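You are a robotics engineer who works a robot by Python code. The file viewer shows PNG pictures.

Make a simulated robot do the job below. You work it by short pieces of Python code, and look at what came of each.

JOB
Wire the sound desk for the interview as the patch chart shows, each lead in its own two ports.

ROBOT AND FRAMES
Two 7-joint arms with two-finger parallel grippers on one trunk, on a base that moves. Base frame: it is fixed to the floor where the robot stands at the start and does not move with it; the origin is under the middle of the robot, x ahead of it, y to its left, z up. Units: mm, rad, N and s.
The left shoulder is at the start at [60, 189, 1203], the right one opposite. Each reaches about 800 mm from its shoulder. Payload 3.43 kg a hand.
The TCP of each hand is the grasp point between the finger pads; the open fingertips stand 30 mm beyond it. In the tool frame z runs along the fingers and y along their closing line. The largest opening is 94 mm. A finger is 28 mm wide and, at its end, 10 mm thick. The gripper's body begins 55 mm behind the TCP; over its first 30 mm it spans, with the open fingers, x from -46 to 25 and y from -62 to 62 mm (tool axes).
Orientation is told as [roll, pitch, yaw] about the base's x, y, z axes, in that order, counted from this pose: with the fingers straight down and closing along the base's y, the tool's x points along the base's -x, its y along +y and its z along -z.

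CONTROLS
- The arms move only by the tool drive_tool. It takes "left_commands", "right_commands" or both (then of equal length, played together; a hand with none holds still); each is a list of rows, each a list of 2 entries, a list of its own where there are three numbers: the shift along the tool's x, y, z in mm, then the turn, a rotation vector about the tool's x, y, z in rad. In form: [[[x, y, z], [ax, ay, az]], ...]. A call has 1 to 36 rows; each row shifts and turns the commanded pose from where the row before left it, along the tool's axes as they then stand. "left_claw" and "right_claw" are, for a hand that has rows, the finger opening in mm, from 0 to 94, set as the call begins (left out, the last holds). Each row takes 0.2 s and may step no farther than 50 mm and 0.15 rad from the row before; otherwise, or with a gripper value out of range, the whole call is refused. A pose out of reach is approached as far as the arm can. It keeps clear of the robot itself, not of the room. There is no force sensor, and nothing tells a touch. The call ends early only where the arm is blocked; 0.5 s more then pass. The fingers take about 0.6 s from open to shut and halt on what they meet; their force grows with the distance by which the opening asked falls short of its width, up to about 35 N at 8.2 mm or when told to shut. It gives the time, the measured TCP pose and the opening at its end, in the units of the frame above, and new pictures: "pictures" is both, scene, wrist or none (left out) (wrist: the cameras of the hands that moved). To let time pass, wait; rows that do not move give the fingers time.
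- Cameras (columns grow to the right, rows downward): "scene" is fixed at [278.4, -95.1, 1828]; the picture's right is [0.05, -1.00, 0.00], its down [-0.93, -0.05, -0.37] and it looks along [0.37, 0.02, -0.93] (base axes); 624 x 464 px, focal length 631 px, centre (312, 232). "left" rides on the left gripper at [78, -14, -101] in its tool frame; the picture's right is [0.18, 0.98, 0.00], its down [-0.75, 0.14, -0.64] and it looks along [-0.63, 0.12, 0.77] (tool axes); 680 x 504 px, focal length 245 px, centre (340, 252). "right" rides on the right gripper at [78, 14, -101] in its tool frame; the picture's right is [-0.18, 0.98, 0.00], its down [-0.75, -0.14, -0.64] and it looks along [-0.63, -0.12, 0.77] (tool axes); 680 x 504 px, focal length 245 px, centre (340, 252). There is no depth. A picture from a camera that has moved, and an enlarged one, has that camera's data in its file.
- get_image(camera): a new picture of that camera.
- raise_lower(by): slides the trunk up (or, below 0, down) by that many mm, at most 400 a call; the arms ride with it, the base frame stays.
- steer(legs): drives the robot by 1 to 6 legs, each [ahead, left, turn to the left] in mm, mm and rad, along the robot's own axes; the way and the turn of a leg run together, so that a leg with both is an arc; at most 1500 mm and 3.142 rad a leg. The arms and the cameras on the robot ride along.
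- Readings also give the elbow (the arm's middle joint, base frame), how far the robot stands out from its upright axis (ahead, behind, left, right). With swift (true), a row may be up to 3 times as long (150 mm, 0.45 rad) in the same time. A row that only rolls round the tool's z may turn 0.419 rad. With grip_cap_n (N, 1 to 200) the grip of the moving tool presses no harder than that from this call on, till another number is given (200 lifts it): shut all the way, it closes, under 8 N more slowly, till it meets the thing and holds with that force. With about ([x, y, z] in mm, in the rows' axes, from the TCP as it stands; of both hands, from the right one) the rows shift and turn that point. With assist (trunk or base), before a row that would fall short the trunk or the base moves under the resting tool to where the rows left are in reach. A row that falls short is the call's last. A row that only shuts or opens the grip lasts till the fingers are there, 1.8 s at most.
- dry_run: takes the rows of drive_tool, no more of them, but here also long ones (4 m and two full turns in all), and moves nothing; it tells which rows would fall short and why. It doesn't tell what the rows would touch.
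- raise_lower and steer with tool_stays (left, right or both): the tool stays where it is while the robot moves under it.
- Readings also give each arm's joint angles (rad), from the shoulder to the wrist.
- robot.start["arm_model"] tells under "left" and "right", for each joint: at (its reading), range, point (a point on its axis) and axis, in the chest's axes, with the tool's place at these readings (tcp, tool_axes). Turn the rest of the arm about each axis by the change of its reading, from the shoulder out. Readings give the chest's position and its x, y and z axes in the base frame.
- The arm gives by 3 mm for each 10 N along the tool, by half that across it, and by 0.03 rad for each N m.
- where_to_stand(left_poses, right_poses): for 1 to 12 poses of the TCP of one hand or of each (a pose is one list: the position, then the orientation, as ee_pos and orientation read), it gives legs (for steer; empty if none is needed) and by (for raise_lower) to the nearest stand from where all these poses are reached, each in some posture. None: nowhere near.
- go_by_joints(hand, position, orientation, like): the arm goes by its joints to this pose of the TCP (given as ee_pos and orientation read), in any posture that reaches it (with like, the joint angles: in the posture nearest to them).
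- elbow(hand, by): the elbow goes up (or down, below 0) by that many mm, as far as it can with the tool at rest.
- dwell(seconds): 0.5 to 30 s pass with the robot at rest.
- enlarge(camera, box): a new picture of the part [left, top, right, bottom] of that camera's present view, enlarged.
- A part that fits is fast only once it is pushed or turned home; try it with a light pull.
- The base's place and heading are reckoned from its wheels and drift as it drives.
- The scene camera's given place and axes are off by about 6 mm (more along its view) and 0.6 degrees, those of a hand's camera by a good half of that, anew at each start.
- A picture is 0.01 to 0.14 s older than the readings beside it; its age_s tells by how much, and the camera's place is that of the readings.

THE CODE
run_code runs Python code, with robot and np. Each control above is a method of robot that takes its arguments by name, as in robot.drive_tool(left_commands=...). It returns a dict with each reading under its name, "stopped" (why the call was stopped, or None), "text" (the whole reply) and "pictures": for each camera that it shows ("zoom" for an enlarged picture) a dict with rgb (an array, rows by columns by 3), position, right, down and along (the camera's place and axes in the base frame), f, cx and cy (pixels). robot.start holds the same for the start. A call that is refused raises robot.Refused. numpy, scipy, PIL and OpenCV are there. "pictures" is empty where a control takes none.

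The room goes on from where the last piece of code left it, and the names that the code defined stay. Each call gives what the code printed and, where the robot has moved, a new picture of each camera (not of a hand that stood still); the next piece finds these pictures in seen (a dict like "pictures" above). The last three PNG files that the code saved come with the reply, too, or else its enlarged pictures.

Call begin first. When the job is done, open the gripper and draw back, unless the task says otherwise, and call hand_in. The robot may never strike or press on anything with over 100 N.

Request:
begin()

```text
The code runs in /workdir/runs/start0.
time_s: 0.0
left_ee_pos: [376.7, 170.5, 1014.3]
left_orientation: [0.001, 0.002, 0.002]
left_width: 93.8
left_joint angles: [-0.058, 0.248, 0.494, 1.97, 0.0, 0.431, 0.058]
left_elbow: [230.9, 180.3, 1451.0]
right_ee_pos: [314.2, -153.5, 987.3]
right_orientation: [0.0, 0.001, 0.0]
right_width: 94.0
right_joint angles: [-0.136, 0.243, 0.494, 2.217, 0.0, 0.188, 0.136]
right_elbow: [229.8, -166.4, 1450.1]
trunk travel left (down, up): [-775.0, 215.0]
robot x, y, heading: [1.3, 0.0, -0.004]
stands out: [423.0, 230.0, 258.0, 263.0]
chest position: [2.2, -0.3, 1203.6]
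chest axes: [[1.0, 0.0, -0.0013], [0.0, 1.0, -0.0001], [0.0013, 0.0001, 1.0]]
at 0 s; pictures: scene, right, left
```

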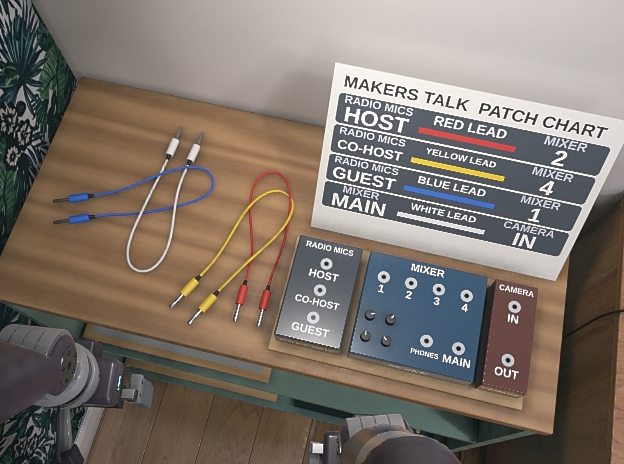

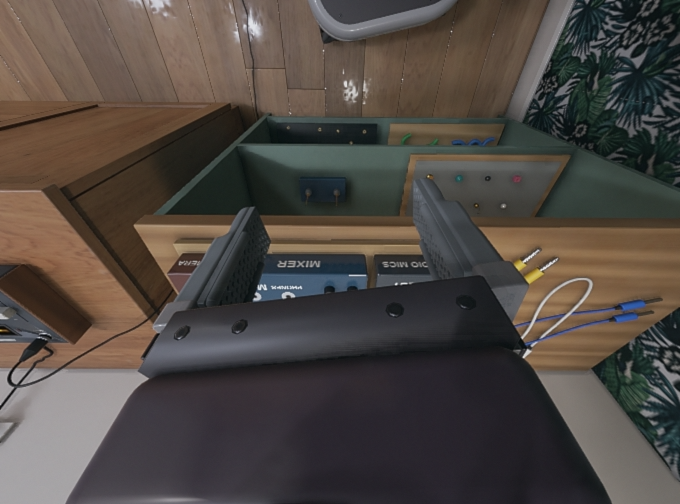

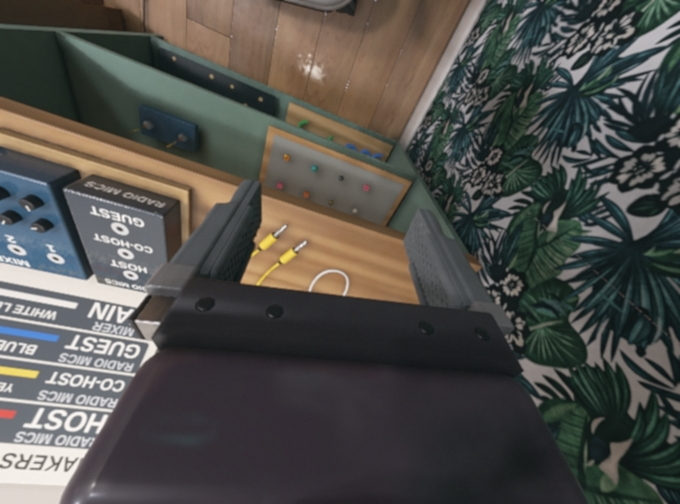

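```python
print(robot.start.keys())
for k,v in robot.start.items():
    if k not in('pictures','text'): print(k,v)
from PIL import Image
def save(p,name):
    Image.fromarray(p['rgb'].astype(np.uint8)).save(name)
r=robot.enlarge(camera='scene',box=[300,50,624,290]); save(r['pictures']['zoom'],'a.png')
print({k:v for k,v in r['pictures']['zoom'].items() if k!='rgb'}, r['pictures']['zoom']['rgb'].shape)
r=robot.enlarge(camera='scene',box=[260,220,560,420]); save(r['pictures']['zoom'],'b.png')
r=robot.enlarge(camera='scene',box=[40,110,320,340]); save(r['pictures']['zoom'],'c.png')
```

```text
dict_keys(['stopped', 'text', 'time_s', 'left_ee_pos', 'left_orientation', 'left_width', 'left_joint angles', 'left_elbow', 'right_ee_pos', 'right_orientation', 'right_width', 'right_joint angles', 'right_elbow', 'trunk travel left (down, up)', 'robot x, y, heading', 'stands out', 'chest position', 'chest axes', 'pictures', 'arm_model'])
stopped None
time_s 0.0
left_ee_pos [376.7, 170.5, 1014.3]
left_orientation [0.001, 0.002, 0.002]
left_width 93.8
left_joint angles [-0.058, 0.248, 0.494, 1.97, 0.0, 0.431, 0.058]
left_elbow [230.9, 180.3, 1451.0]
right_ee_pos [314.2, -153.5, 987.3]
right_orientation [0.0, 0.001, 0.0]
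right_width 94.0
right_joint angles [-0.136, 0.243, 0.494, 2.217, 0.0, 0.188, 0.136]
right_elbow [229.8, -166.4, 1450.1]
trunk travel left (down, up) [-775.0, 215.0]
robot x, y, heading [1.3, 0.0, -0.004]
stands out [423.0, 230.0, 258.0, 263.0]
chest position [2.2, -0.3, 1203.6]
chest axes [[1.0, 0.0, -0.0013], [0.0, 1.0, -0.0001], [0.0013, 0.0001, 1.0]]
arm_model {'left': {'at': [-0.05725, 0.24731, 0.49306, 1.96995, -0.00017, 0.4311, 0.05725], 'range': [[-2.25147, 2.25147], [-0.31416, 2.70526], [-0.45379, 1.65806], [0.03491, 2.56563], [-2.86234, 2.86234], [-2.00713, 0.95993], [-3.00197, 3.00197]], 'point': [[58.6, 188.8, -99.5], [58.5, 188.8, 0.5], [97.1, 186.5, 154.5], [229.5, 178.9, 248.4], [297.1, 175.1, 184.4], [374.1, 170.7, 17.4], [374.2, 170.7, -52.6]], 'axis': [[-0.0013, -0.0001, 1.0], [0.0572, 0.9984, 0.0001], [0.0572, 0.9984, 0.0001], [0.0572, 0.9984, 0.0001], [-0.4185, 0.0239, 0.9079], [0.0574, 0.9984, 0.0002], [-0.0015, -0.0001, 1.0]], 'slides': [False, False, False, False, False, False, False], 'tcp': [374.4, 170.7, -187.6], 'tool_axes': [[-1.0, 0.0001, -0.0015], [0.0001, 1.0, 0.0001], [0.0015, 0.0001, -1.0]]}, 'right': {'at': [-0.13579, 0.24312, 0.49323, 2.21674, -0.00035, 0.18815, 0.13596], 'range': [[-2.25147, 2.25147], [-0.31416, 2.70526], [-0.45379, 1.65806], [0.03491, 2.56563], [-2.86234, 2.86234], [-2.00713, 0.95993], [-3.00197, 3.00197]], 'point': [[58.6, -188.9, -99.5], [58.5, -188.9, 0.5], [96.2, -183.7, 154.6], [227.1, -165.8, 249.1], [277.1, -159.0, 170.7], [311.4, -154.4, -10.0], [311.5, -154.4, -80.0]], 'axis': [[0.0013, 0.0001, -1.0], [-0.1353, 0.9908, -0.0001], [-0.1353, 0.9908, -0.0001], [-0.1353, 0.9908, -0.0001], [0.1869, 0.0254, -0.9821], [-0.1356, 0.9908, -0.0002], [0.0015, 0.0, -1.0]], 'slides': [False, False, False, False, False, False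, False], 'tcp': [311.7, -154.4, -215.0], 'tool_axes': [[-1.0, -0.0001, -0.0015], [-0.0001, 1.0, 0.0], [0.0015, 0.0, -1.0]]}}
{'position': array([ 278.4,  -95.1, 1828. ]), 'right': array([ 0.0494, -0.9988,  0.    ]), 'down': array([-0.9269, -0.0458, -0.3725]), 'along': array([ 0.3721,  0.0184, -0.928 ]), 'f': 1216.1, 'cx': 23.1, 'cy': 351.4, 'age_s': 0.027} (464, 624, 3)
at 0 s; pictures: a.png, b.png, c.png
```

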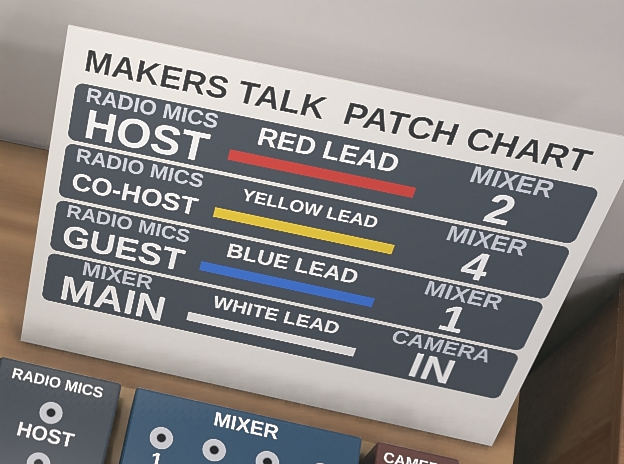

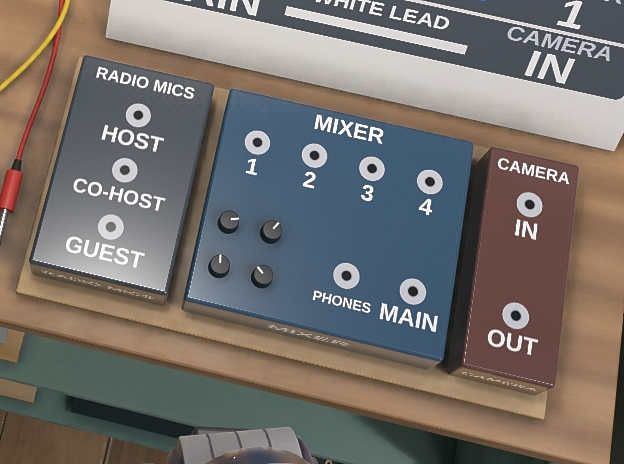

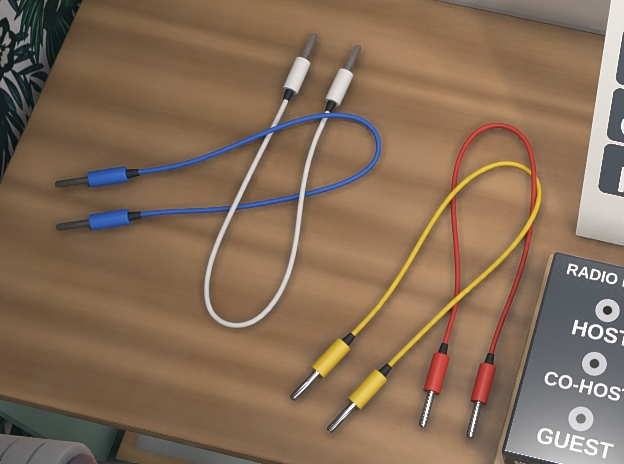

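```python
r=robot.enlarge(camera='scene',box=[125,125,235,235]); save(r['pictures']['zoom'],'a.png')
r=robot.enlarge(camera='scene',box=[205,160,315,270]); save(r['pictures']['zoom'],'b.png')
r=robot.enlarge(camera='scene',box=[160,255,290,345]); save(r['pictures']['zoom'],'c.png')
for c in ['scene','left','right']:
    print(c,{k:v for k,v in robot.start['pictures'][c].items() if k!='rgb'})
```

```text
scene {'position': array([ 278.4,  -95.1, 1828. ]), 'right': array([ 0.0494, -0.9988,  0.    ]), 'down': array([-0.9269, -0.0458, -0.3725]), 'along': array([ 0.3721,  0.0184, -0.928 ]), 'f': 631.4, 'cx': 312.0, 'cy': 232.0, 'age_s': 0.027}
left {'position': array([ 299. ,  155.7, 1114.4]), 'right': array([-1.828e-01,  9.831e-01,  8.000e-04]), 'down': array([0.7541, 0.1397, 0.6418]), 'along': array([ 0.6308,  0.1179, -0.7669]), 'f': 244.7, 'cx': 340.0, 'cy': 252.0, 'age_s': 0.029}
right {'position': array([ 236.2, -140.3, 1086.9]), 'right': array([ 1.841e-01,  9.829e-01, -9.000e-04]), 'down': array([ 0.7541, -0.1407,  0.6416]), 'along': array([ 0.6305, -0.1188, -0.767 ]), 'f': 244.7, 'cx': 340.0, 'cy': 252.0, 'age_s': 0.04}
at 0 s; pictures: a.png, b.png, c.png
```

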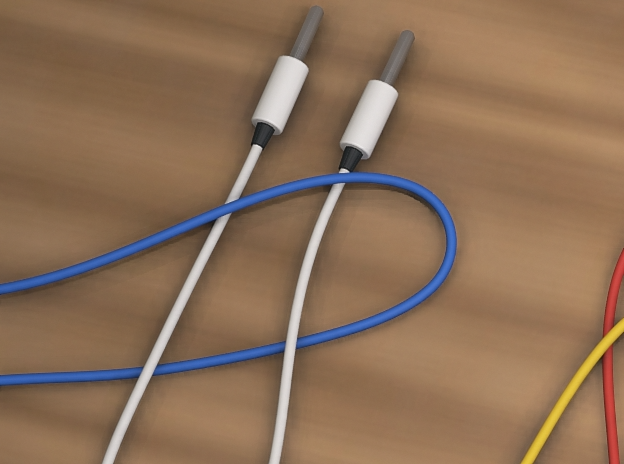

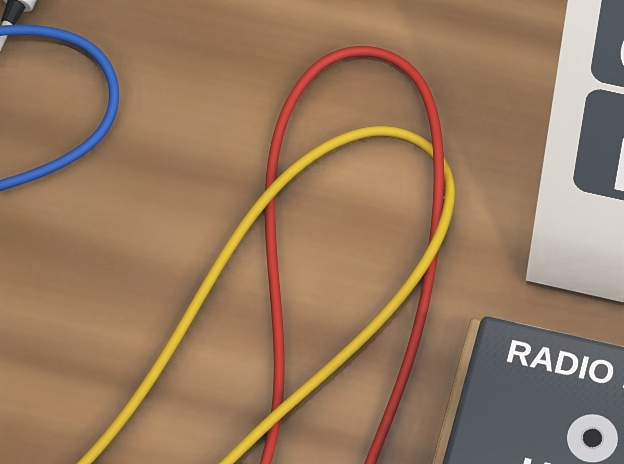

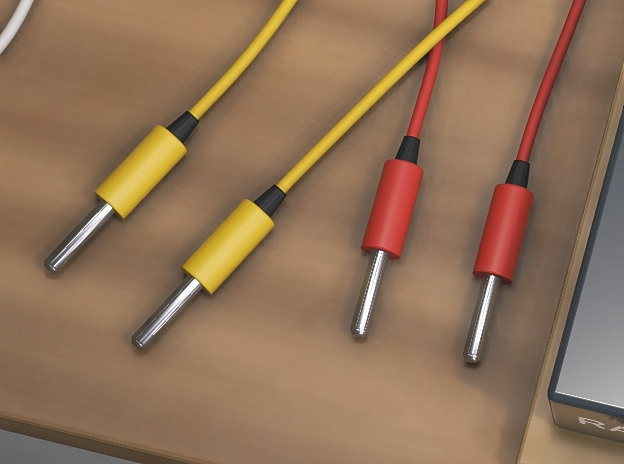

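```python
import cv2
from scipy.spatial.transform import Rotation as Rot
np.set_printoptions(precision=2,suppress=True,linewidth=160)
def ray(p,u,v):
    d=np.array(p['along'])+np.array(p['right'])*(u-p['cx'])/p['f']+np.array(p['down'])*(v-p['cy'])/p['f']
    return np.array(p['position'],float),d/np.linalg.norm(d)
def tri(rays):
    A=np.zeros((3,3));b=np.zeros(3)
    for o,d in rays:
        M=np.eye(3)-np.outer(d,d);A+=M;b+=M@o
    X=np.linalg.solve(A,b)
    return X,[round(float(np.linalg.norm(np.cross(X-o,d))),2) for o,d in rays]
def onz(p,u,v,z):
    o,d=ray(p,u,v);return o+d*(z-o[2])/d[2]
def proj(p,X):
    q=np.array(X,float)-p['position'];w=q@p['along']
    return np.array([p['cx']+p['f']*(q@p['right'])/w,p['cy']+p['f']*(q@p['down'])/w])
S0=robot.start['pictures']['scene'];L0=robot.start['pictures']['left'];R0=robot.start['pictures']['right']
for n,s,l in [('guest',(313,317),(120,228)),('cohost',(320,290),(126,253)),('host',(326,263),(131,274)),('m1',(384,277),(43,252)),('ytip1',(170,307),(306,241)),('ytip2',(189,323),(286,225))]:
    print(n,tri([ray(S0,*s),ray(L0,*l)]))
for n,s,l in [('ytip1',(170,307),(558,258)),('ytip2',(189,323),(541,248)),('btip',(53,222),(662,298)),('corner',(553,433),(134,224))]:
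    print(n,tri([ray(S0,*s),ray(R0,*l)]))
r=robot.enlarge(camera='left',box=[0,130,340,380]); save(r['pictures']['zoom'],'a.png')
r=robot.enlarge(camera='right',box=[130,150,400,350]); save(r['pictures']['zoom'],'b.png')
r=robot.enlarge(camera='right',box=[380,160,680,380]); save(r['pictures']['zoom'],'c.png')
```

```text
guest (array([522.99, -85.06, 857.58]), [0.98, 0.98])
cohost (array([567.98, -94.15, 856.17]), [1.03, 1.03])
host (array([ 613.57, -102.63,  855.  ]), [2.16, 2.16])
m1 (array([ 588.16, -198.45,  860.56]), [6.75, 6.75])
ytip1 (array([538.56, 149.56, 811.61]), [4.05, 4.05])
ytip2 (array([513.66, 116.32, 811.5 ]), [2.74, 2.74])
ytip1 (array([547.47, 153.9 , 796.34]), [4.22, 4.22])
ytip2 (array([520.83, 119.38, 796.94]), [3.05, 3.05])
btip (array([692.87, 383.12, 793.38]), [4.37, 4.37])
corner (array([ 373.68, -469.34,  789.97]), [0.2, 0.2])
at 0 s; pictures: a.png, b.png, c.png
```

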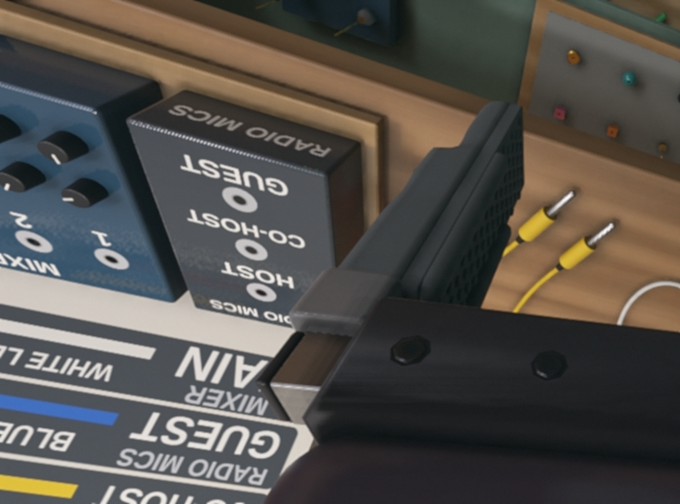

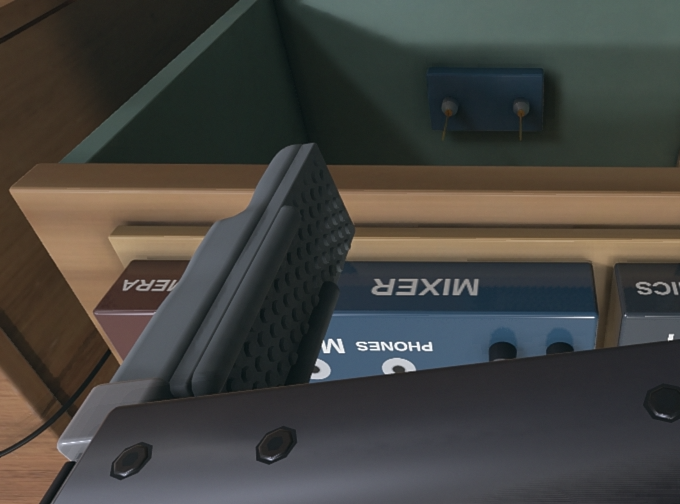

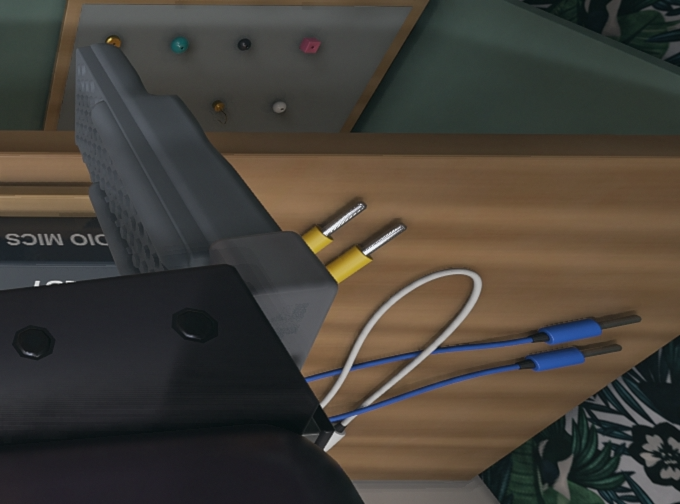

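```python
ZT=795
for n,s in [('chartBL',(311,225)),('chartBR',(555,280)),('deskFR',(553,433)),('deskBL',(81,77)),('deskL',(0,250)),('deskFL',(0,302)),('deskback',(320,125))]:
    print(n,onz(S0,*s,ZT))
for z in [950,1000,1050,1100]: print('chart TL',z,onz(S0,336,63,z))
print(tri([ray(S0,336,63),ray(L0,70,500)]))
P0={'host':(326.3,263),'cohost':(320,289.5),'guest':(313,317),'m1':(384,276.5),'m2':(411,283),'m3':(439,289),'m4':(467,295.5),'phones':(426.5,341),'main':(458.5,348.5),'in':(514.5,306.5),'out':(508,360)}
for n,s in P0.items(): print(n,onz(S0,*s,850))
for n,a,b in [('y1',(170,307),(197,277)),('y2',(189,323),(216,293)),('r1',(236,321),(245,284)),('r2',(259,326),(267,289)),('w1',(181,127),(170,155)),('w2',(202,132),(191,160)),('b1',(53,202),(88,196)),('b2',(54,222),(90,217))]:
    A=onz(S0,*a,802);B=onz(S0,*b,802);print(n,A,B,np.linalg.norm(A-B),np.degrees(np.arctan2(*(A-B)[[1,0]])))
RB=np.diag([-1.,1,-1])
def Rof(o): return Rot.from_euler('xyz',o).as_matrix()@RB
def oof(R): return Rot.from_matrix(R@RB.T).as_euler('xyz')
ST=dict(robot.start)
def pose(h,st=None):
    st=st or ST
    return np.array(st[h+'_ee_pos'],float),Rof(st[h+'_orientation'])
p,R=pose('left');print(p+R@[78,-14,-101],L0['position'])
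print(R.T@(L0['position']-p),R.T@L0['right'],R.T@L0['down'],R.T@L0['along'])
print(r.keys()); print(r['text'])
```

```text
chartBL [705.86 -72.19 795.  ]
chartBR [ 624.76 -494.21  795.  ]
deskFR [ 373.04 -467.62  795.  ]
deskBL [996.53 392.73 795.  ]
deskL [631.97 466.89 795.  ]
deskFL [539.43 445.08 795.  ]
deskback [911.19 -78.97 795.  ]
chart TL 950 [ 937.8  -102.84  950.  ]
chart TL 1000 [ 900.25 -102.4  1000.  ]
chart TL 1050 [ 862.7  -101.96 1050.  ]
chart TL 1100 [ 825.15 -101.52 1100.  ]
(array([ 833.98, -110.05, 1078.79]), [10.12, 10.12])
host [ 617.09 -101.79  850.  ]
cohost [571.53 -93.5  850.  ]
guest [525.76 -84.45 850.  ]
m1 [ 598.58 -196.28  850.  ]
m2 [ 589.72 -239.95  850.  ]
m3 [ 581.84 -284.91  850.  ]
m4 [ 573.19 -329.5   850.  ]
phones [ 496.26 -263.27  850.  ]
main [ 486.95 -312.73  850.  ]
in [ 558.71 -404.35  850.  ]
out [ 472.86 -388.38  850.  ]
y1 [543.16 155.62 802.  ] [597.68 116.7  802.  ] 66.98371443687554 144.47640015892753
y2 [517.62 120.59 802.  ] [571.13  81.4  802.  ] 66.32470423418964 143.78874511205422
r1 [524.83  43.2  802.  ] [589.32  33.98 802.  ] 65.15022930165819 171.86835734264818
r2 [518.31   4.45 802.  ] [582.37  -3.93 802.  ] 64.6114890968139 172.5487895839033
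w1 [889.69 181.22 802.  ] [829.46 193.91 802.  ] 61.5493704427408 -11.903673943303668
w2 [880.89 140.63 802.  ] [821.02 154.04 802.  ] 61.34475287976649 -12.627270168609687
b1 [724.59 389.87 802.  ] [739.4  329.61 802.  ] 62.05316008790611 103.80457141250913
b2 [686.3  380.29 802.  ] [698.95 318.65 802.  ] 62.921270977975084 101.59470832441572
[ 298.93  156.24 1115.44] [ 299.   155.7 1114.4]
[ 77.93 -14.54 -99.96] [0.18 0.98 0.  ] [-0.75  0.14 -0.64] [-0.63  0.12  0.77]
dict_keys(['stopped', 'text', '2.27 times; it has an f, cx and cy of its own', 'pictures'])
2.27 times; it has an f, cx and cy of its own
at 0 s; pictures: none, as the robot has not moved
```

```python
from scipy.spatial.transform import Slerp
def upd(r):
    global ST
    for k,v in r.items():
        if k!='pictures': ST[k]=v
    if r.get('stopped'): print('STOPPED:',r['stopped'])
    return r
def rows_to(p0,R0,p1,R1,step=30,rstep=0.12,n=None):
    p1=np.array(p1,float)
    rv=Rot.from_matrix(R0.T@R1).as_rotvec()
    if n is None: n=max(1,int(np.ceil(np.linalg.norm(p1-p0)/step)),int(np.ceil(np.linalg.norm(rv)/rstep)))
    rows=[];R=R0.copy()
    for i in range(n):
        rows.append([list(map(float,R.T@(p1-p0)/n)),list(map(float,rv/n))])
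        R=R@Rot.from_rotvec(rv/n).as_matrix()
    return rows
r=upd(robot.steer(legs=[[0,0,-0.186],[140,80,0]]))
print(r['text'])
```

```text
time_s: 2.6
left_ee_pos: [561.9, 150.2, 1013.3]
left_orientation: [0.0, 0.004, -0.191]
left_width: 93.8
left_joint angles: [-0.058, 0.25, 0.492, 1.969, 0.0, 0.435, 0.056]
left_elbow: [419.8, 184.0, 1452.8]
right_ee_pos: [437.2, -158.5, 985.7]
right_orientation: [0.0, 0.003, -0.19]
right_width: 94.0
right_joint angles: [-0.136, 0.244, 0.492, 2.215, 0.0, 0.192, 0.136]
right_elbow: [350.8, -153.2, 1450.9]
trunk travel left (down, up): [-775.0, 215.0]
robot x, y, heading: [154.1, 52.6, -0.192]
stands out: [425.0, 256.0, 265.0, 262.0]
chest position: [158.8, 54.0, 1202.4]
chest axes: [[0.982, -0.1887, -0.0026], [0.1887, 0.982, -0.0007], [0.0026, 0.0002, 1.0]]
at 3 s; pictures: scene, right, left
```

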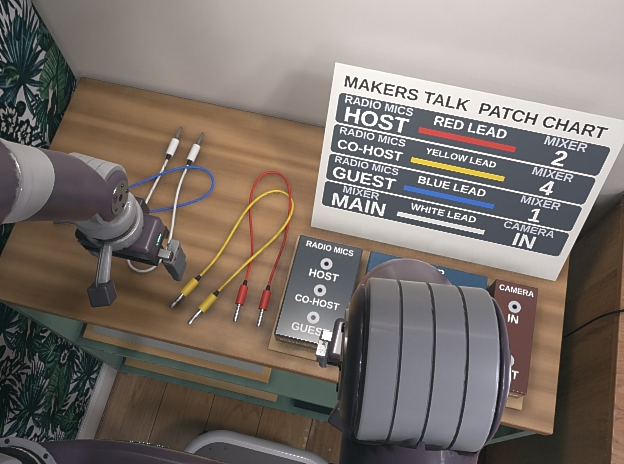

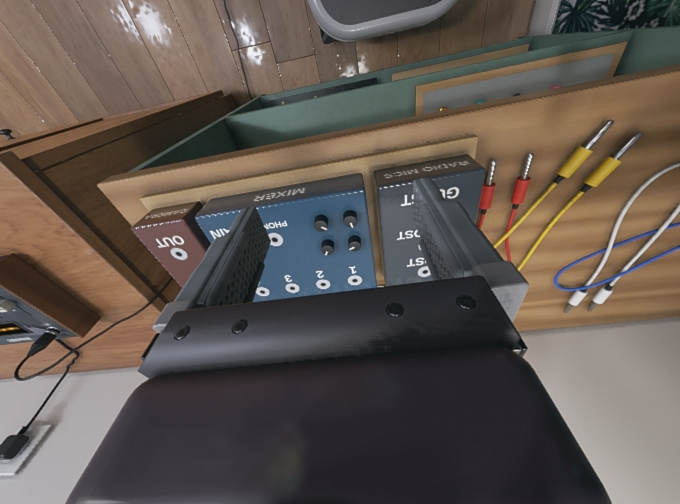

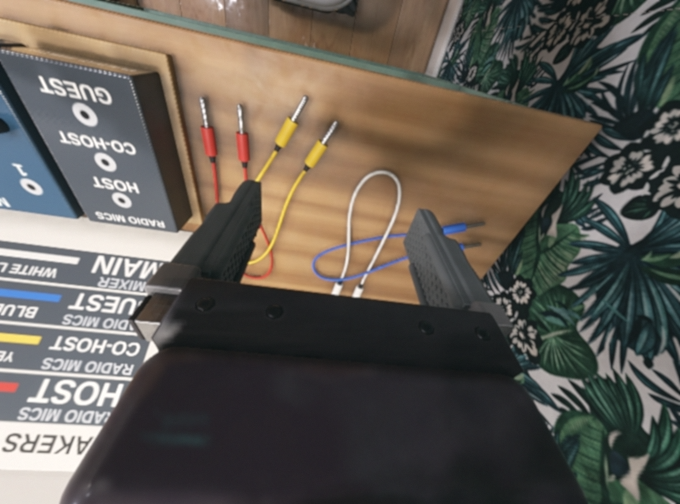

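```python
H=-0.19
RD=Rot.from_euler('z',H).as_matrix()
def D(u,v,z): return RD@np.array([u,v,z],float)
def toD(p): return RD.T@np.array(p,float)
def RDo(roll=0,pitch=0,yaw=0): return RD@Rof(np.radians([roll,pitch,yaw]))
def move(h,p,R=None,claw=None,step=30,rstep=0.12,n=None,pics='none',quiet=False,**kw):
    p0,R0=pose(h)
    if R is None: R=R0
    rows=rows_to(p0,R0,p,R,step,rstep,n)
    r=None
    while rows:
        ch,rows=rows[:36],rows[36:]
        a={h+'_commands':ch}
        if claw is not None: a[h+'_claw']=claw
        if not rows and pics!='none': a['pictures']=pics
        r=upd(robot.drive_tool(**a,**kw))
        if r.get('stopped'): break
    p1,R1=pose(h)
    e=np.linalg.norm(p1-p);er=np.linalg.norm(Rot.from_matrix(R1.T@R).as_rotvec())
    if not quiet or e>3 or er>0.03: print(h,'at',toD(p1),'err %.1f mm %.3f rad'%(e,er),'w',ST[h+'_width'])
    return r
def snap(cam,box=None):
    if box is None: p=robot.get_image(camera=cam)['pictures'][cam]
    else: p=robot.enlarge(camera=cam,box=[int(round(b)) for b in box])['pictures']['zoom']
    p=dict(p);p['cam']=cam
    if cam!='scene': p['tool']=pose(cam)
    return p
print(toD(pose('right')[0]),toD(pose('left')[0]))
CAL=[]
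move('right',D(620,-150,1010),RDo(0,0,0))
CAL.append(snap('right'))
r=robot.get_image(camera='right');print(r.keys());print(r['text'])
```

```text
[459.27 -73.08 985.7 ] [ 523.42  253.62 1013.3 ]
right at [ 618.3  -149.72 1012.  ] err 2.6 mm 0.001 rad w 94.0
dict_keys(['stopped', 'text', 'taken', 'pictures'])
taken
at 5 s; pictures: scene, right
```

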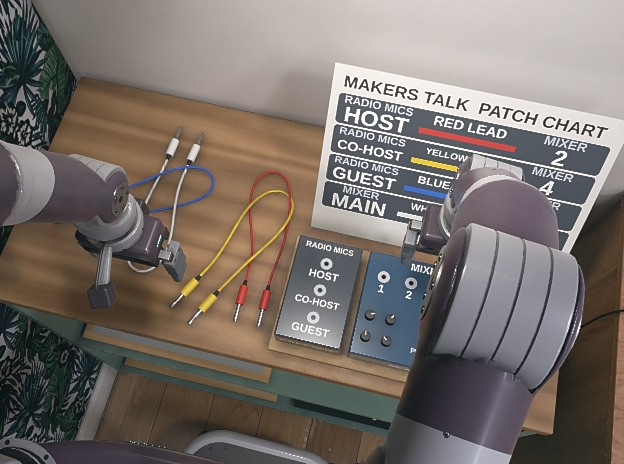

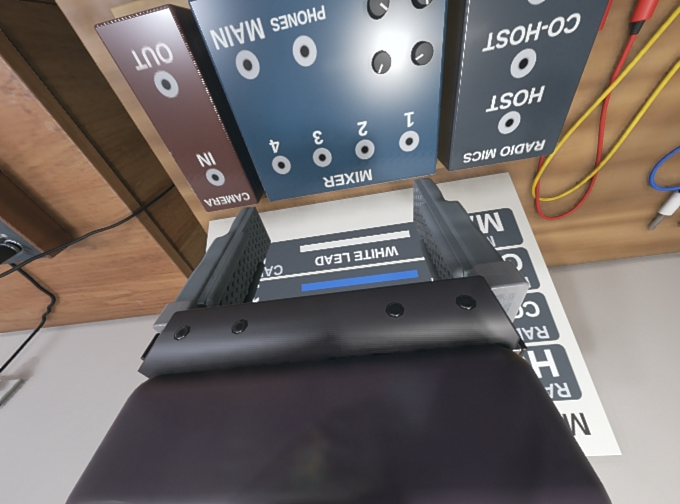

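```python
PORT={n:onz(S0,*s,850) for n,s in P0.items()}
def rect(p,C,half=30,res=0.25,ax=None):
    ax=ax if ax is not None else (RD[:,0],RD[:,1])
    g=np.arange(-half,half+1e-6,res)
    X=C[None,None,:]-g[:,None,None]*ax[0]-g[None,:,None]*ax[1]   # rows: -u, cols: -v
    q=X-p['position'];w=q@p['along']
    mu=(p['cx']+p['f']*(q@p['right'])/w-0.5).astype(np.float32);mv=(p['cy']+p['f']*(q@p['down'])/w-0.5).astype(np.float32)
    im=cv2.remap(np.ascontiguousarray(p['rgb']).astype(np.uint8),mu,mv,cv2.INTER_CUBIC,borderValue=(0,0,0))
    return im,X
def ring(p,C,half=26,res=0.25,ro=9.5,ri=4):
    im,X=rect(p,C,half,res)
    g=im.astype(np.float32).mean(2)
    t=np.arange(-12,12+1e-6,res);rr=np.hypot(t[:,None],t[None,:])
    T=cv2.GaussianBlur(((rr<ro)&(rr>ri)).astype(np.float32)-0.4*(rr<=ri).astype(np.float32),(0,0),1.5)
    m=cv2.matchTemplate(g,T,cv2.TM_CCOEFF_NORMED)
    _,s,_,(j,i)=cv2.minMaxLoc(m);k=len(t)//2
    Y=X[i+k,j+k]
    return proj(p,Y),s,Y
def zoomat(cam,X,p=None,w=114):
    p=p or snap(cam)
    u,v=proj(p,X);Hh,W=p['rgb'].shape[:2];h=w*Hh/W
    u=np.clip(u,w/2,W-w/2);v=np.clip(v,h/2,Hh-h/2)
    return snap(cam,[u-w/2,v-h/2,u+w/2,v+h/2])
OBS=[]
def observe(cam,names=None,w=114):
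    p=snap(cam);out=[]
    for n in (names or PORT):
        u,v=proj(p,PORT[n])
        if (PORT[n]-p['position'])@p['along']<20: continue
        if cam!='scene' and not(15<u<665 and 15<v<290): continue
        z=zoomat(cam,PORT[n],p,w)
        uv,s,Y=ring(z,PORT[n])
        out.append((n,round(s,2)))
        if s>0.8: OBS.append(dict(cam=cam,n=n,uv=uv,s=s,p={k:z[k] for k in z if k!='rgb'}))
    print(out)
    if cam!='scene':
        t,R=pose(cam);print('  mount',R.T@(p['position']-t),R.T@p['along']*100)
    return p
observe('right')
z=zoomat('right',PORT['m2']);im,_=rect(z,PORT['m2']);Image.fromarray(im).save('a.png')
for (u,v,zz,ro,pi,ya) in [(560,-100,940,0,0,0),(580,-220,940,0,0,0),(540,-200,960,0,-20,0),(580,-100,960,0,0,60),(580,-170,960,0,0,-60)]:
    move('right',D(u,v,zz),RDo(ro,pi,ya));observe('right')
```

```text
[('host', 0.95), ('cohost', 0.95), ('m1', 0.95), ('m2', 0.93), ('m3', 0.95), ('m4', 0.95), ('phones', 0.95), ('main', 0.95), ('in', 0.95), ('out', 0.93)]
  mount [  76.83   14.57 -102.02] [-63.06 -11.77  76.7 ]
right at [ 558.79 -100.78  940.7 ] err 1.6 mm 0.001 rad w 94.0
[('host', 0.55), ('cohost', 0.93), ('guest', 0.94), ('m1', 0.94), ('m2', 0.94), ('m3', 0.94), ('m4', 0.18), ('phones', 0.94), ('main', 0.94), ('in', 0.93), ('out', 0.94)]
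  mount [  78.21   14.31 -100.52] [-63.04 -11.85  76.72]
right at [ 581.34 -220.68  937.4 ] err 3.0 mm 0.005 rad w 94.0
[('host', 0.92), ('m1', 0.93), ('m2', 0.43), ('m3', 0.83), ('m4', 0.93), ('phones', 0.68), ('main', 0.93), ('in', 0.77), ('out', 0.93)]
  mount [  79.68   14.47 -102.34] [-63.14 -11.73  76.65]
right at [ 539.97 -197.78  962.7 ] err 3.5 mm 0.008 rad w 94.0
[('host', 0.92), ('cohost', 0.93), ('guest', 0.83), ('m1', 0.93), ('m2', 0.37), ('m3', 0.93), ('m4', 0.93), ('phones', 0.87), ('main', 0.93), ('in', 0.82), ('out', 0.93)]
  mount [  79.35   15.18 -101.26] [-63.12 -12.05  76.62]
right at [ 580.56 -100.67  958.9 ] err 1.4 mm 0.007 rad w 94.0
[('host', 0.94), ('cohost', 0.94), ('guest', 0.26), ('m1', 0.94), ('m2', 0.94), ('m3', 0.95), ('m4', 0.95), ('phones', 0.94)]
  mount [  78.9    16.09 -101.22] [-63.19 -11.82  76.61]
right at [ 578.99 -169.81  959.8 ] err 1.0 mm 0.014 rad w 94.0
[('m1', 0.94), ('m2', 0.95), ('m3', 0.93), ('m4', 0.94), ('phones', 0.85), ('main', 0.73), ('in', 0.93), ('out', 0.55)]
  mount [  78.13   12.88 -101.38] [-63.05 -11.81  76.71]
at 15 s; pictures: scene, right, a.png
```

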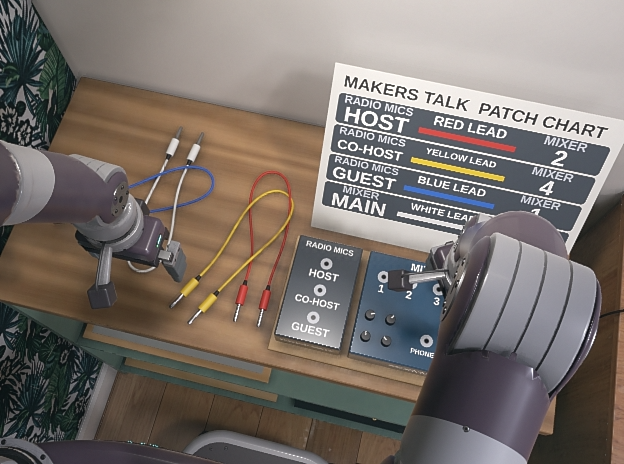

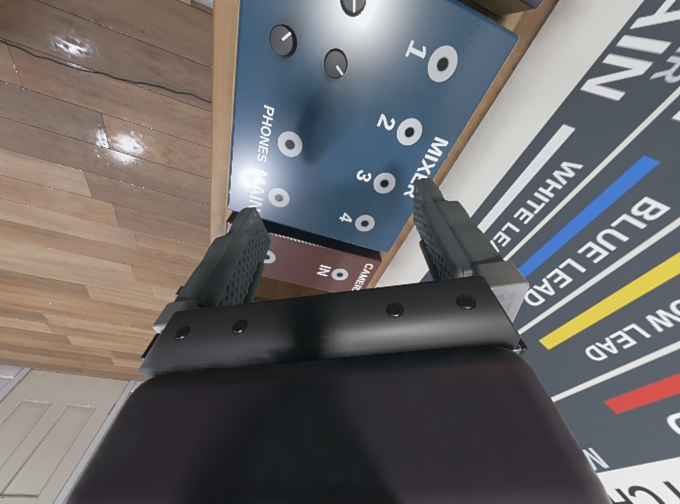

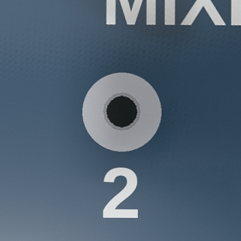

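```python
move('right',D(470,-260,1030),RDo(0,0,0))
observe('scene',w=104)
for (u,v,zz,ro,pi,ya) in [(560,130,980,0,0,0),(560,30,950,0,0,0),(540,20,960,0,-20,0),(580,40,960,0,0,-60),(560,40,960,-25,0,0),(580,20,970,0,0,50)]:
    move('left',D(u,v,zz),RDo(ro,pi,ya));observe('left')
from scipy.optimize import least_squares
def camM(p): return np.array([p['right'],p['down'],p['along']]).T
def fixed(p,x):
    M=camM(p);U,_,Vt=np.linalg.svd(M);M=U@Vt
    q=dict(p);M2=M@Rot.from_rotvec(x[3:6]).as_matrix()
    q['position']=p['position']+M@x[:3];q['right'],q['down'],q['along']=M2.T
    return q
names=list(PORT);cams=['left','right','scene']
def resid(x,obs):
    out=[]
    for o in obs:
        c=cams.index(o['cam']);q=fixed(o['p'],x[6*c:6*c+6]);X=x[18+3*names.index(o['n']):][:3]
        d=np.linalg.norm(X-q['position'])
        out+=list((proj(q,X)-o['uv'])/q['f']*d/0.3)
    out+=list(x[:18]/np.array(([3]*3+[.005]*3)*2+[6,6,10]+[.01]*3))
    return np.array(out)
obs=[o for o in OBS if o['s']>0.9]
x0=np.r_[np.zeros(18),np.concatenate([PORT[n] for n in names])]
sol=least_squares(resid,x0,args=(obs,),loss='soft_l1',x_scale='jac')
x=sol.x;print(x[:18].reshape(3,6)*[1,1,1,1000,1000,1000])
rr=resid(x,obs)[:-18].reshape(-1,2)*0.3
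for c in cams: print(c,np.sqrt((rr[[o['cam']==c for o in obs]]**2).mean(0)),sum(o['cam']==c for o in obs))
for i,n in enumerate(names): print(n,toD(x[18+3*i:21+3*i]))
```

```text
right at [ 470.65 -259.89 1030.6 ] err 0.9 mm 0.008 rad w 94.0
[('host', 0.95), ('cohost', 0.95), ('guest', 0.92), ('m1', 0.95), ('m2', 0.95), ('m3', 0.95), ('m4', 0.95), ('phones', 0.95), ('main', 0.95), ('in', 0.95), ('out', 0.27)]
left at [561.01 131.21 979.5 ] err 1.7 mm 0.003 rad w 93.8
[('host', 0.68), ('cohost', 0.96), ('guest', 0.96), ('m1', 0.96), ('m2', 0.96), ('m3', 0.85)]
  mount [  77.85  -16.63 -100.07] [-63.1   11.9   76.66]
left at [559.1   31.05 951.8 ] err 2.3 mm 0.005 rad w 93.8
[('host', 0.96), ('cohost', 0.9), ('guest', 0.95), ('m1', 0.34), ('m2', 0.95), ('m3', 0.95), ('m4', 0.95), ('phones', 0.95)]
  mount [  76.75  -16.41 -100.94] [-63.07  11.8   76.71]
left at [539.16  18.76 959.9 ] err 1.5 mm 0.006 rad w 93.8
[('host', 0.94), ('cohost', 0.94), ('guest', 0.92), ('m1', 0.61), ('m2', 0.93), ('m3', 0.93), ('m4', 0.93), ('phones', 0.93)]
  mount [  76.73  -16.82 -100.22] [-62.97  11.96  76.76]
left at [581.65  39.26 957.9 ] err 2.8 mm 0.006 rad w 93.8
[('host', 0.94), ('cohost', 0.96), ('guest', 0.95), ('m1', 0.96), ('m2', 0.3), ('phones', 0.46)]
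  mount [  78.36  -15.01 -101.12] [-63.14  11.76  76.65]
left at [559.71  41.65 960.8 ] err 1.9 mm 0.004 rad w 93.8
[('host', 0.95), ('cohost', 0.93), ('guest', 0.89), ('m1', 0.95), ('m2', 0.54), ('m3', 0.94), ('m4', 0.94), ('phones', 0.94), ('main', 0.93), ('in', 0.93), ('out', 0.93)]
  mount [  78.13  -15.46 -100.85] [-63.16  11.62  76.65]
left at [580.51  19.28 970.9 ] err 1.3 mm 0.006 rad w 93.8
[('host', 0.95), ('cohost', 0.95), ('guest', 0.94), ('m1', 0.95)]
  mount [  79.08  -15.76 -100.63] [-63.15  11.81  76.64]
[[ 2.74 -0.38 -3.66 -4.03 -4.24  3.4 ]
 [ 3.75  4.32 -1.57 14.57 -3.19 -8.53]
 [ 1.32 -2.39 16.31 -1.65  0.94  2.38]]
left [0.47 0.69] 34
right [0.67 0.56] 43
scene [0.15 0.1 ] 10
host [622.5   13.92 859.68]
cohost [577.54  13.93 859.53]
guest [532.51  14.05 859.49]
m1 [622.23 -79.   859.62]
m2 [ 622.18 -122.89  860.03]
m3 [ 622.22 -166.93  860.12]
m4 [ 622.4  -211.04  860.17]
phones [ 537.46 -162.03  859.94]
main [ 537.47 -211.12  860.59]
in [ 622.04 -285.78  860.84]
out [ 537.53 -286.89  860.44]
at 29 s; pictures: scene, right, left, 153_zoom.png, 154_zoom.png, 155_zoom.png
```

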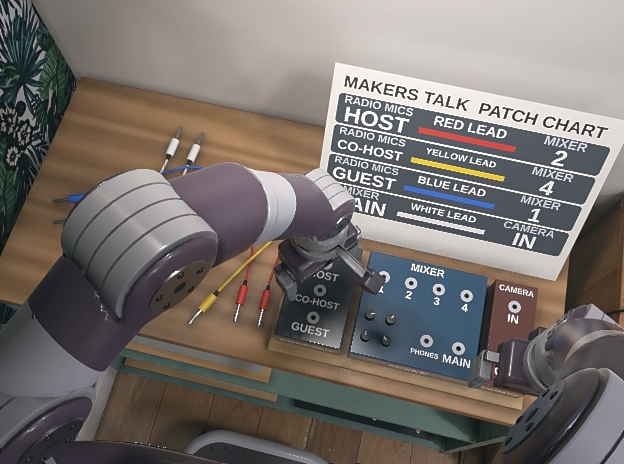

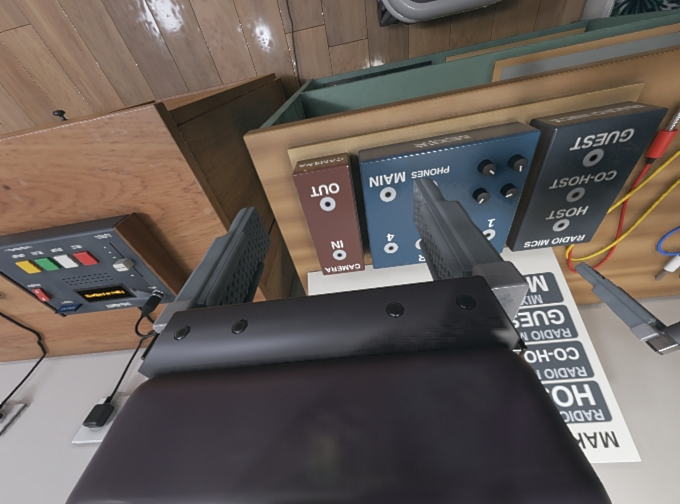

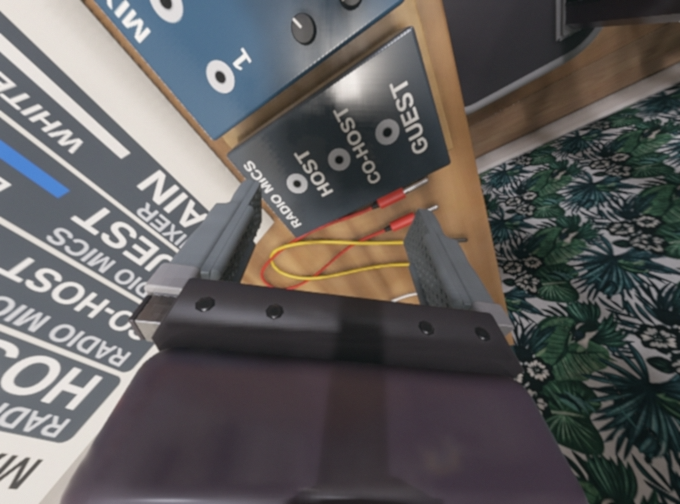

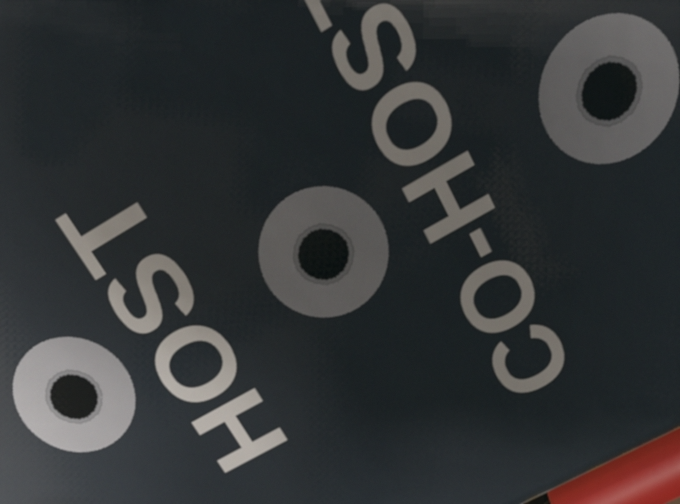

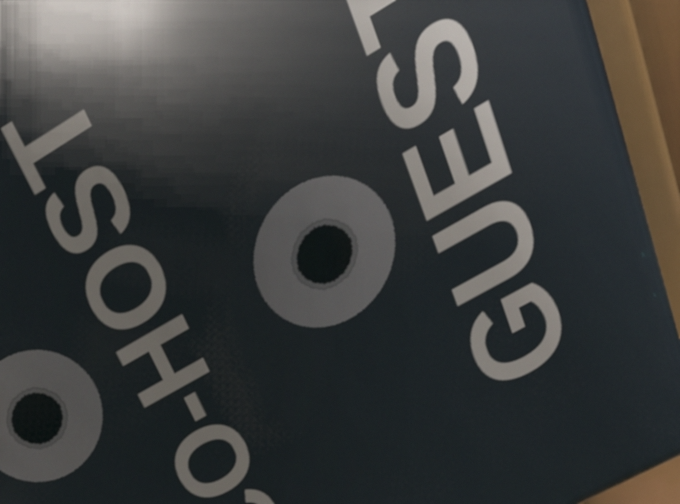

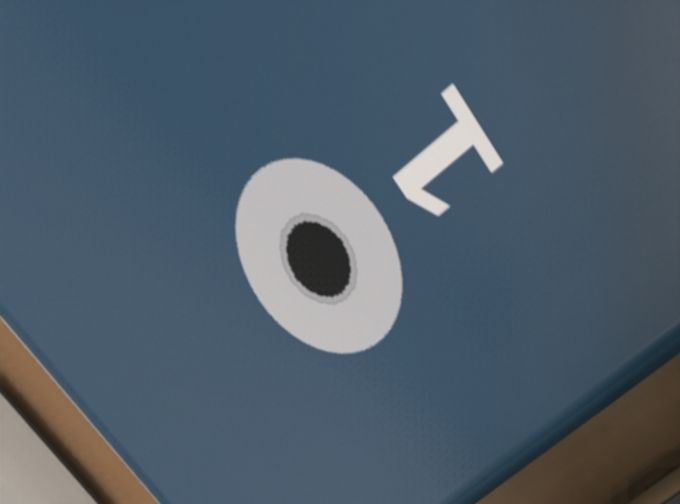

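```python
CX={c:x[6*i:6*i+6].copy() for i,c in enumerate(cams)}
PORT={n:x[18+3*i:21+3*i].copy() for i,n in enumerate(names)}
def mnt(h):
    p=snap(h);t,R=pose(h);return R.T@(p['position']-t),toD(t),toD(p['position'])
print(mnt('left'),mnt('right'))
upd(robot.dwell(seconds=1));print(mnt('left'),mnt('right'))
upd(robot.dwell(seconds=1));print(mnt('left'),mnt('right'))
move('left',D(500,180,1000),RDo(0,0,0))
print(mnt('left'),mnt('right'))
upd(robot.dwell(seconds=1));print(mnt('left'),mnt('right'))
print(ST['robot x, y, heading'],ST['chest position'],ST['chest axes'])
# per-view mean residual
import collections
g=collections.defaultdict(list)
for o,r_ in zip(obs,rr): g[(o['cam'],tuple(np.round(o['p']['position'])))].append(r_)
for k,v in g.items(): print(k[0],len(v),np.mean(v,0),np.std(v,0))
Image.new('RGB',(8,8)).save('a.png')
```

```text
(array([  79.08,  -15.76, -100.63]), array([580.51,  19.28, 970.9 ]), array([ 541.37,  -50.97, 1071.7 ])) (array([ 78.63,  14.8 , -99.72]), array([ 470.41, -260.75, 1031.  ]), array([ 392.3 , -246.45, 1131.2 ]))
(array([  78.67,  -15.23, -101.05]), array([580.08,  19.91, 970.8 ]), array([ 540.6,  -49.6, 1072. ])) (array([ 78.63,  14.8 , -99.72]), array([ 470.31, -260.77, 1031.1 ]), array([ 392.2 , -246.46, 1131.3 ]))
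(array([  78.67,  -15.02, -101.08]), array([580.08,  19.91, 970.8 ]), array([ 540.6,  -49.6, 1072. ])) (array([ 78.75,  14.88, -99.71]), array([ 470.31, -260.77, 1031.1 ]), array([ 392.09, -246.38, 1131.3 ]))
left at [498.93 179.76 999.8 ] err 1.1 mm 0.009 rad w 93.8
(array([  78.71,  -17.36, -101.68]), array([498.93, 179.76, 999.8 ]), array([ 419.45,  163.05, 1101.  ])) (array([ 77.21,  14.25, -99.32]), array([ 470.2 , -260.18, 1031.3 ]), array([ 393.52, -246.41, 1131.1 ]))
(array([  77.34,  -16.17, -101.49]), array([498.67, 179.51, 999.5 ]), array([ 420.81,  163.41, 1100.6 ])) (array([ 77.4 ,  14.21, -99.32]), array([ 470.24, -260.38, 1031.2 ]), array([ 393.36, -246.65, 1131.  ]))
[154.0, 52.6, -0.192] [157.8, 51.3, 1205.0] [[0.982, -0.1888, -0.0012], [0.1888, 0.982, 0.0007], [0.001, -0.0009, 1.0]]
right 10 [-0.56 -0.63] [0.71 0.33]
right 9 [0.53 0.33] [0.36 0.21]
right 5 [-0.24 -0.14] [0.04 0.19]
right 7 [0.17 0.22] [0.29 0.33]
right 7 [-0.48  0.11] [0.4  0.59]
right 5 [0.77 0.53] [0.32 0.55]
scene 10 [-0.01 -0.  ] [0.15 0.1 ]
left 4 [-0.16  0.86] [0.08 0.26]
left 6 [-0.47 -0.5 ] [0.29 0.19]
left 7 [ 0.71 -0.18] [0.14 0.4 ]
left 4 [-0.43 -0.02] [0.05 0.09]
left 9 [ 0.09 -0.08] [0.19 0.17]
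left 4 [0.28 1.48] [0.35 0.42]
at 34 s; pictures: scene, left, a.png
```

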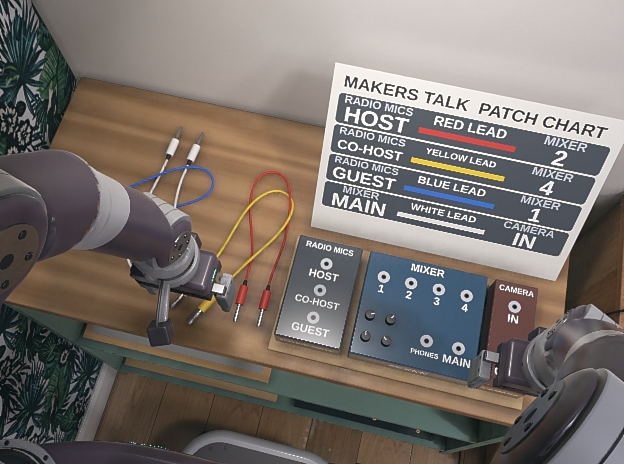

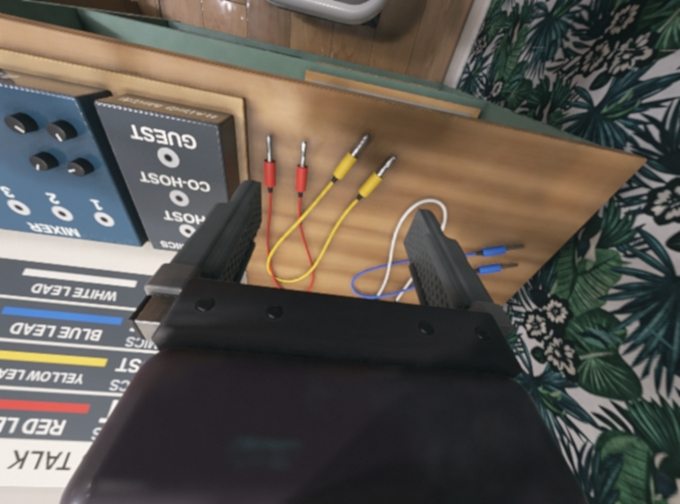

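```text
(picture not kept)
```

```python
AM=robot.start['arm_model']
def fk(h,q):
    m=AM[h];R=np.eye(3);t=np.zeros(3);pts=[]
    for i in range(7):
        a=np.array(m['axis'][i]);a=a/np.linalg.norm(a);P=np.array(m['point'][i])
        pts.append(R@P+t)
        Ri=Rot.from_rotvec(a*(q[i]-m['at'][i])).as_matrix()
        t=t+R@(P-Ri@P);R=R@Ri
    C=np.array(ST['chest axes']).T;c=np.array(ST['chest position'])
    return c+C@(R@np.array(m['tcp'])+t),C@R@np.array(m['tool_axes']).T,[c+C@p for p in pts]
print(fk('left',ST['left_joint angles'])[:2],pose('left'))
def ik(h,p,R,q0=None,dz=0):
    q0=np.array(q0 if q0 is not None else ST[h+'_joint angles'],float);rg=np.array(AM[h]['range'])
    def f(q):
        a,B,_=fk(h,q);return np.r_[(a+[0,0,dz]-p),200*Rot.from_matrix(B.T@R).as_rotvec(),0.3*(q-q0)]
    s=least_squares(f,np.clip(q0,rg[:,0]+.03,rg[:,1]-.03),bounds=(rg[:,0]+.02,rg[:,1]-.02))
    return s.x,np.linalg.norm(f(s.x)[:6])
def frame(xd,zd):
    z=np.array(zd,float);z/=np.linalg.norm(z);x=np.array(xd,float);x-=z*(x@z);x/=np.linalg.norm(x)
    return np.array([x,np.cross(z,x),z]).T
def hov(head,inc,th):
    h=np.radians(head);i=np.radians(inc);t=np.radians(th)
    e=RD@np.array([np.cos(h),np.sin(h),0]);k=np.array([0,0,1.])
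    a=e*np.cos(i)-k*np.sin(i);nn=e*np.sin(i)+k*np.cos(i)
    RL=frame(a,-nn);RR=frame(nn,a*np.cos(t)-nn*np.sin(t))
    return a,RL,RR
for head in (70,90,120):
  for inc in (0,20,35):
    a,RL,RR=hov(head,inc,20);c=D(560,170,950)
    ql,el=ik('left',c+a*30-RL[:,2]*24,RL,[0,.25,.5,2,0,.4,0]);qr,er=ik('right',c-RR[:,2]*15,RR,[0,.25,.5,2,0,.4,0])
    print(head,inc,ql,round(el,1),qr,round(er,1))
```

```text
(array([ 522.58,   81.23, 1001.34]), array([[-0.98,  0.19,  0.01],
       [ 0.19,  0.98, -0.  ],
       [-0.01,  0.  , -1.  ]])) (array([523.6,  82.1, 999.5]), array([[-0.98,  0.19,  0.  ],
       [ 0.19,  0.98, -0.  ],
       [-0.  , -0.  , -1.  ]]))
70 0 [-0.19  0.5   0.46  1.74  0.    0.44 -1.73] 0.0 [-0.32  0.21  1.64  0.93  2.08  0.94  0.34] 16.9
70 20 [ 0.    0.73  0.2   1.8  -2.55 -0.61  0.69] 0.0 [-0.38  0.45  0.9   1.58  2.14  0.74  0.23] 0.0
70 35 [ 0.12  0.85  0.23  1.67 -2.4  -0.86  0.48] 0.0 [-0.47  0.36  0.9   1.49  1.78  0.41  0.69] 0.0
90 0 [-0.19  0.47  0.47  1.78  0.    0.42 -1.38] 0.0 [-0.28  0.28  1.64  0.69  1.62  0.94  0.57] 39.2
90 20 [ 0.02  0.71  0.15  2.   -2.25 -0.46  0.71] 0.0 [-0.3   0.67  0.63  1.55  1.61  0.82  0.39] 0.0
90 35 [ 0.16  0.76  0.25  1.89 -2.03 -0.69  0.38] 0.0 [-0.4   0.61  0.55  1.58  1.37  0.57  0.72] 0.0
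120 0 [-0.21  0.44  0.49  1.83  0.    0.39 -0.84] 0.0 [-0.29  1.19 -0.21  1.84  1.3   0.94  0.3 ] 76.5
120 20 [-0.02  0.64  0.16  2.21 -1.39 -0.3   0.39] 0.0 [-0.31  1.17 -0.21  1.75  1.08  0.94  0.49] 19.1
120 35 [ 0.13  0.58  0.46  2.09 -1.2  -0.6   0.03] 0.0 [-0.38  0.85  0.31  1.42  0.85  0.86  0.77] 0.0
at 34 s; pictures: none, as the robot has not moved
```

```python
a,RL,RR=hov(90,20,20);c=D(560,170,950)
pl=c+a*30-RL[:,2]*24;pr=c-RR[:,2]*15
move('left',pl,RL,claw=6)
p0,R0=pose('right')
print(robot.dry_run(right_commands=rows_to(p0,R0,pr-RR[:,2]*60,RR))['text'])
move('right',D(540,-100,1030),RDo(15,0,20),claw=40)
move('right',pr-RR[:,2]*50,RR)
print(ST['left_joint angles'],ST['right_joint angles'],ST['chest position'])
save(snap('right',[220,90,460,290]),'a.png')
save(snap('left',[220,90,460,290]),'b.png')
```

```text
left at [561.04 208.41 963.1 ] err 2.4 mm 0.002 rad w 7.2
every row is in reach
right at [ 537.93  -99.29 1031.2 ] err 2.5 mm 0.004 rad w 40.1
right at [559.82 121.   990.  ] err 2.0 mm 0.007 rad w 40.1
[0.023, 0.4, 0.702, 1.646, 0.756, 0.525, -2.274] [-0.199, 0.593, 0.55, 1.693, 1.504, 0.85, 0.398] [157.4, 52.4, 1205.1]
at 43 s; pictures: scene, right, left, a.png, b.png
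```

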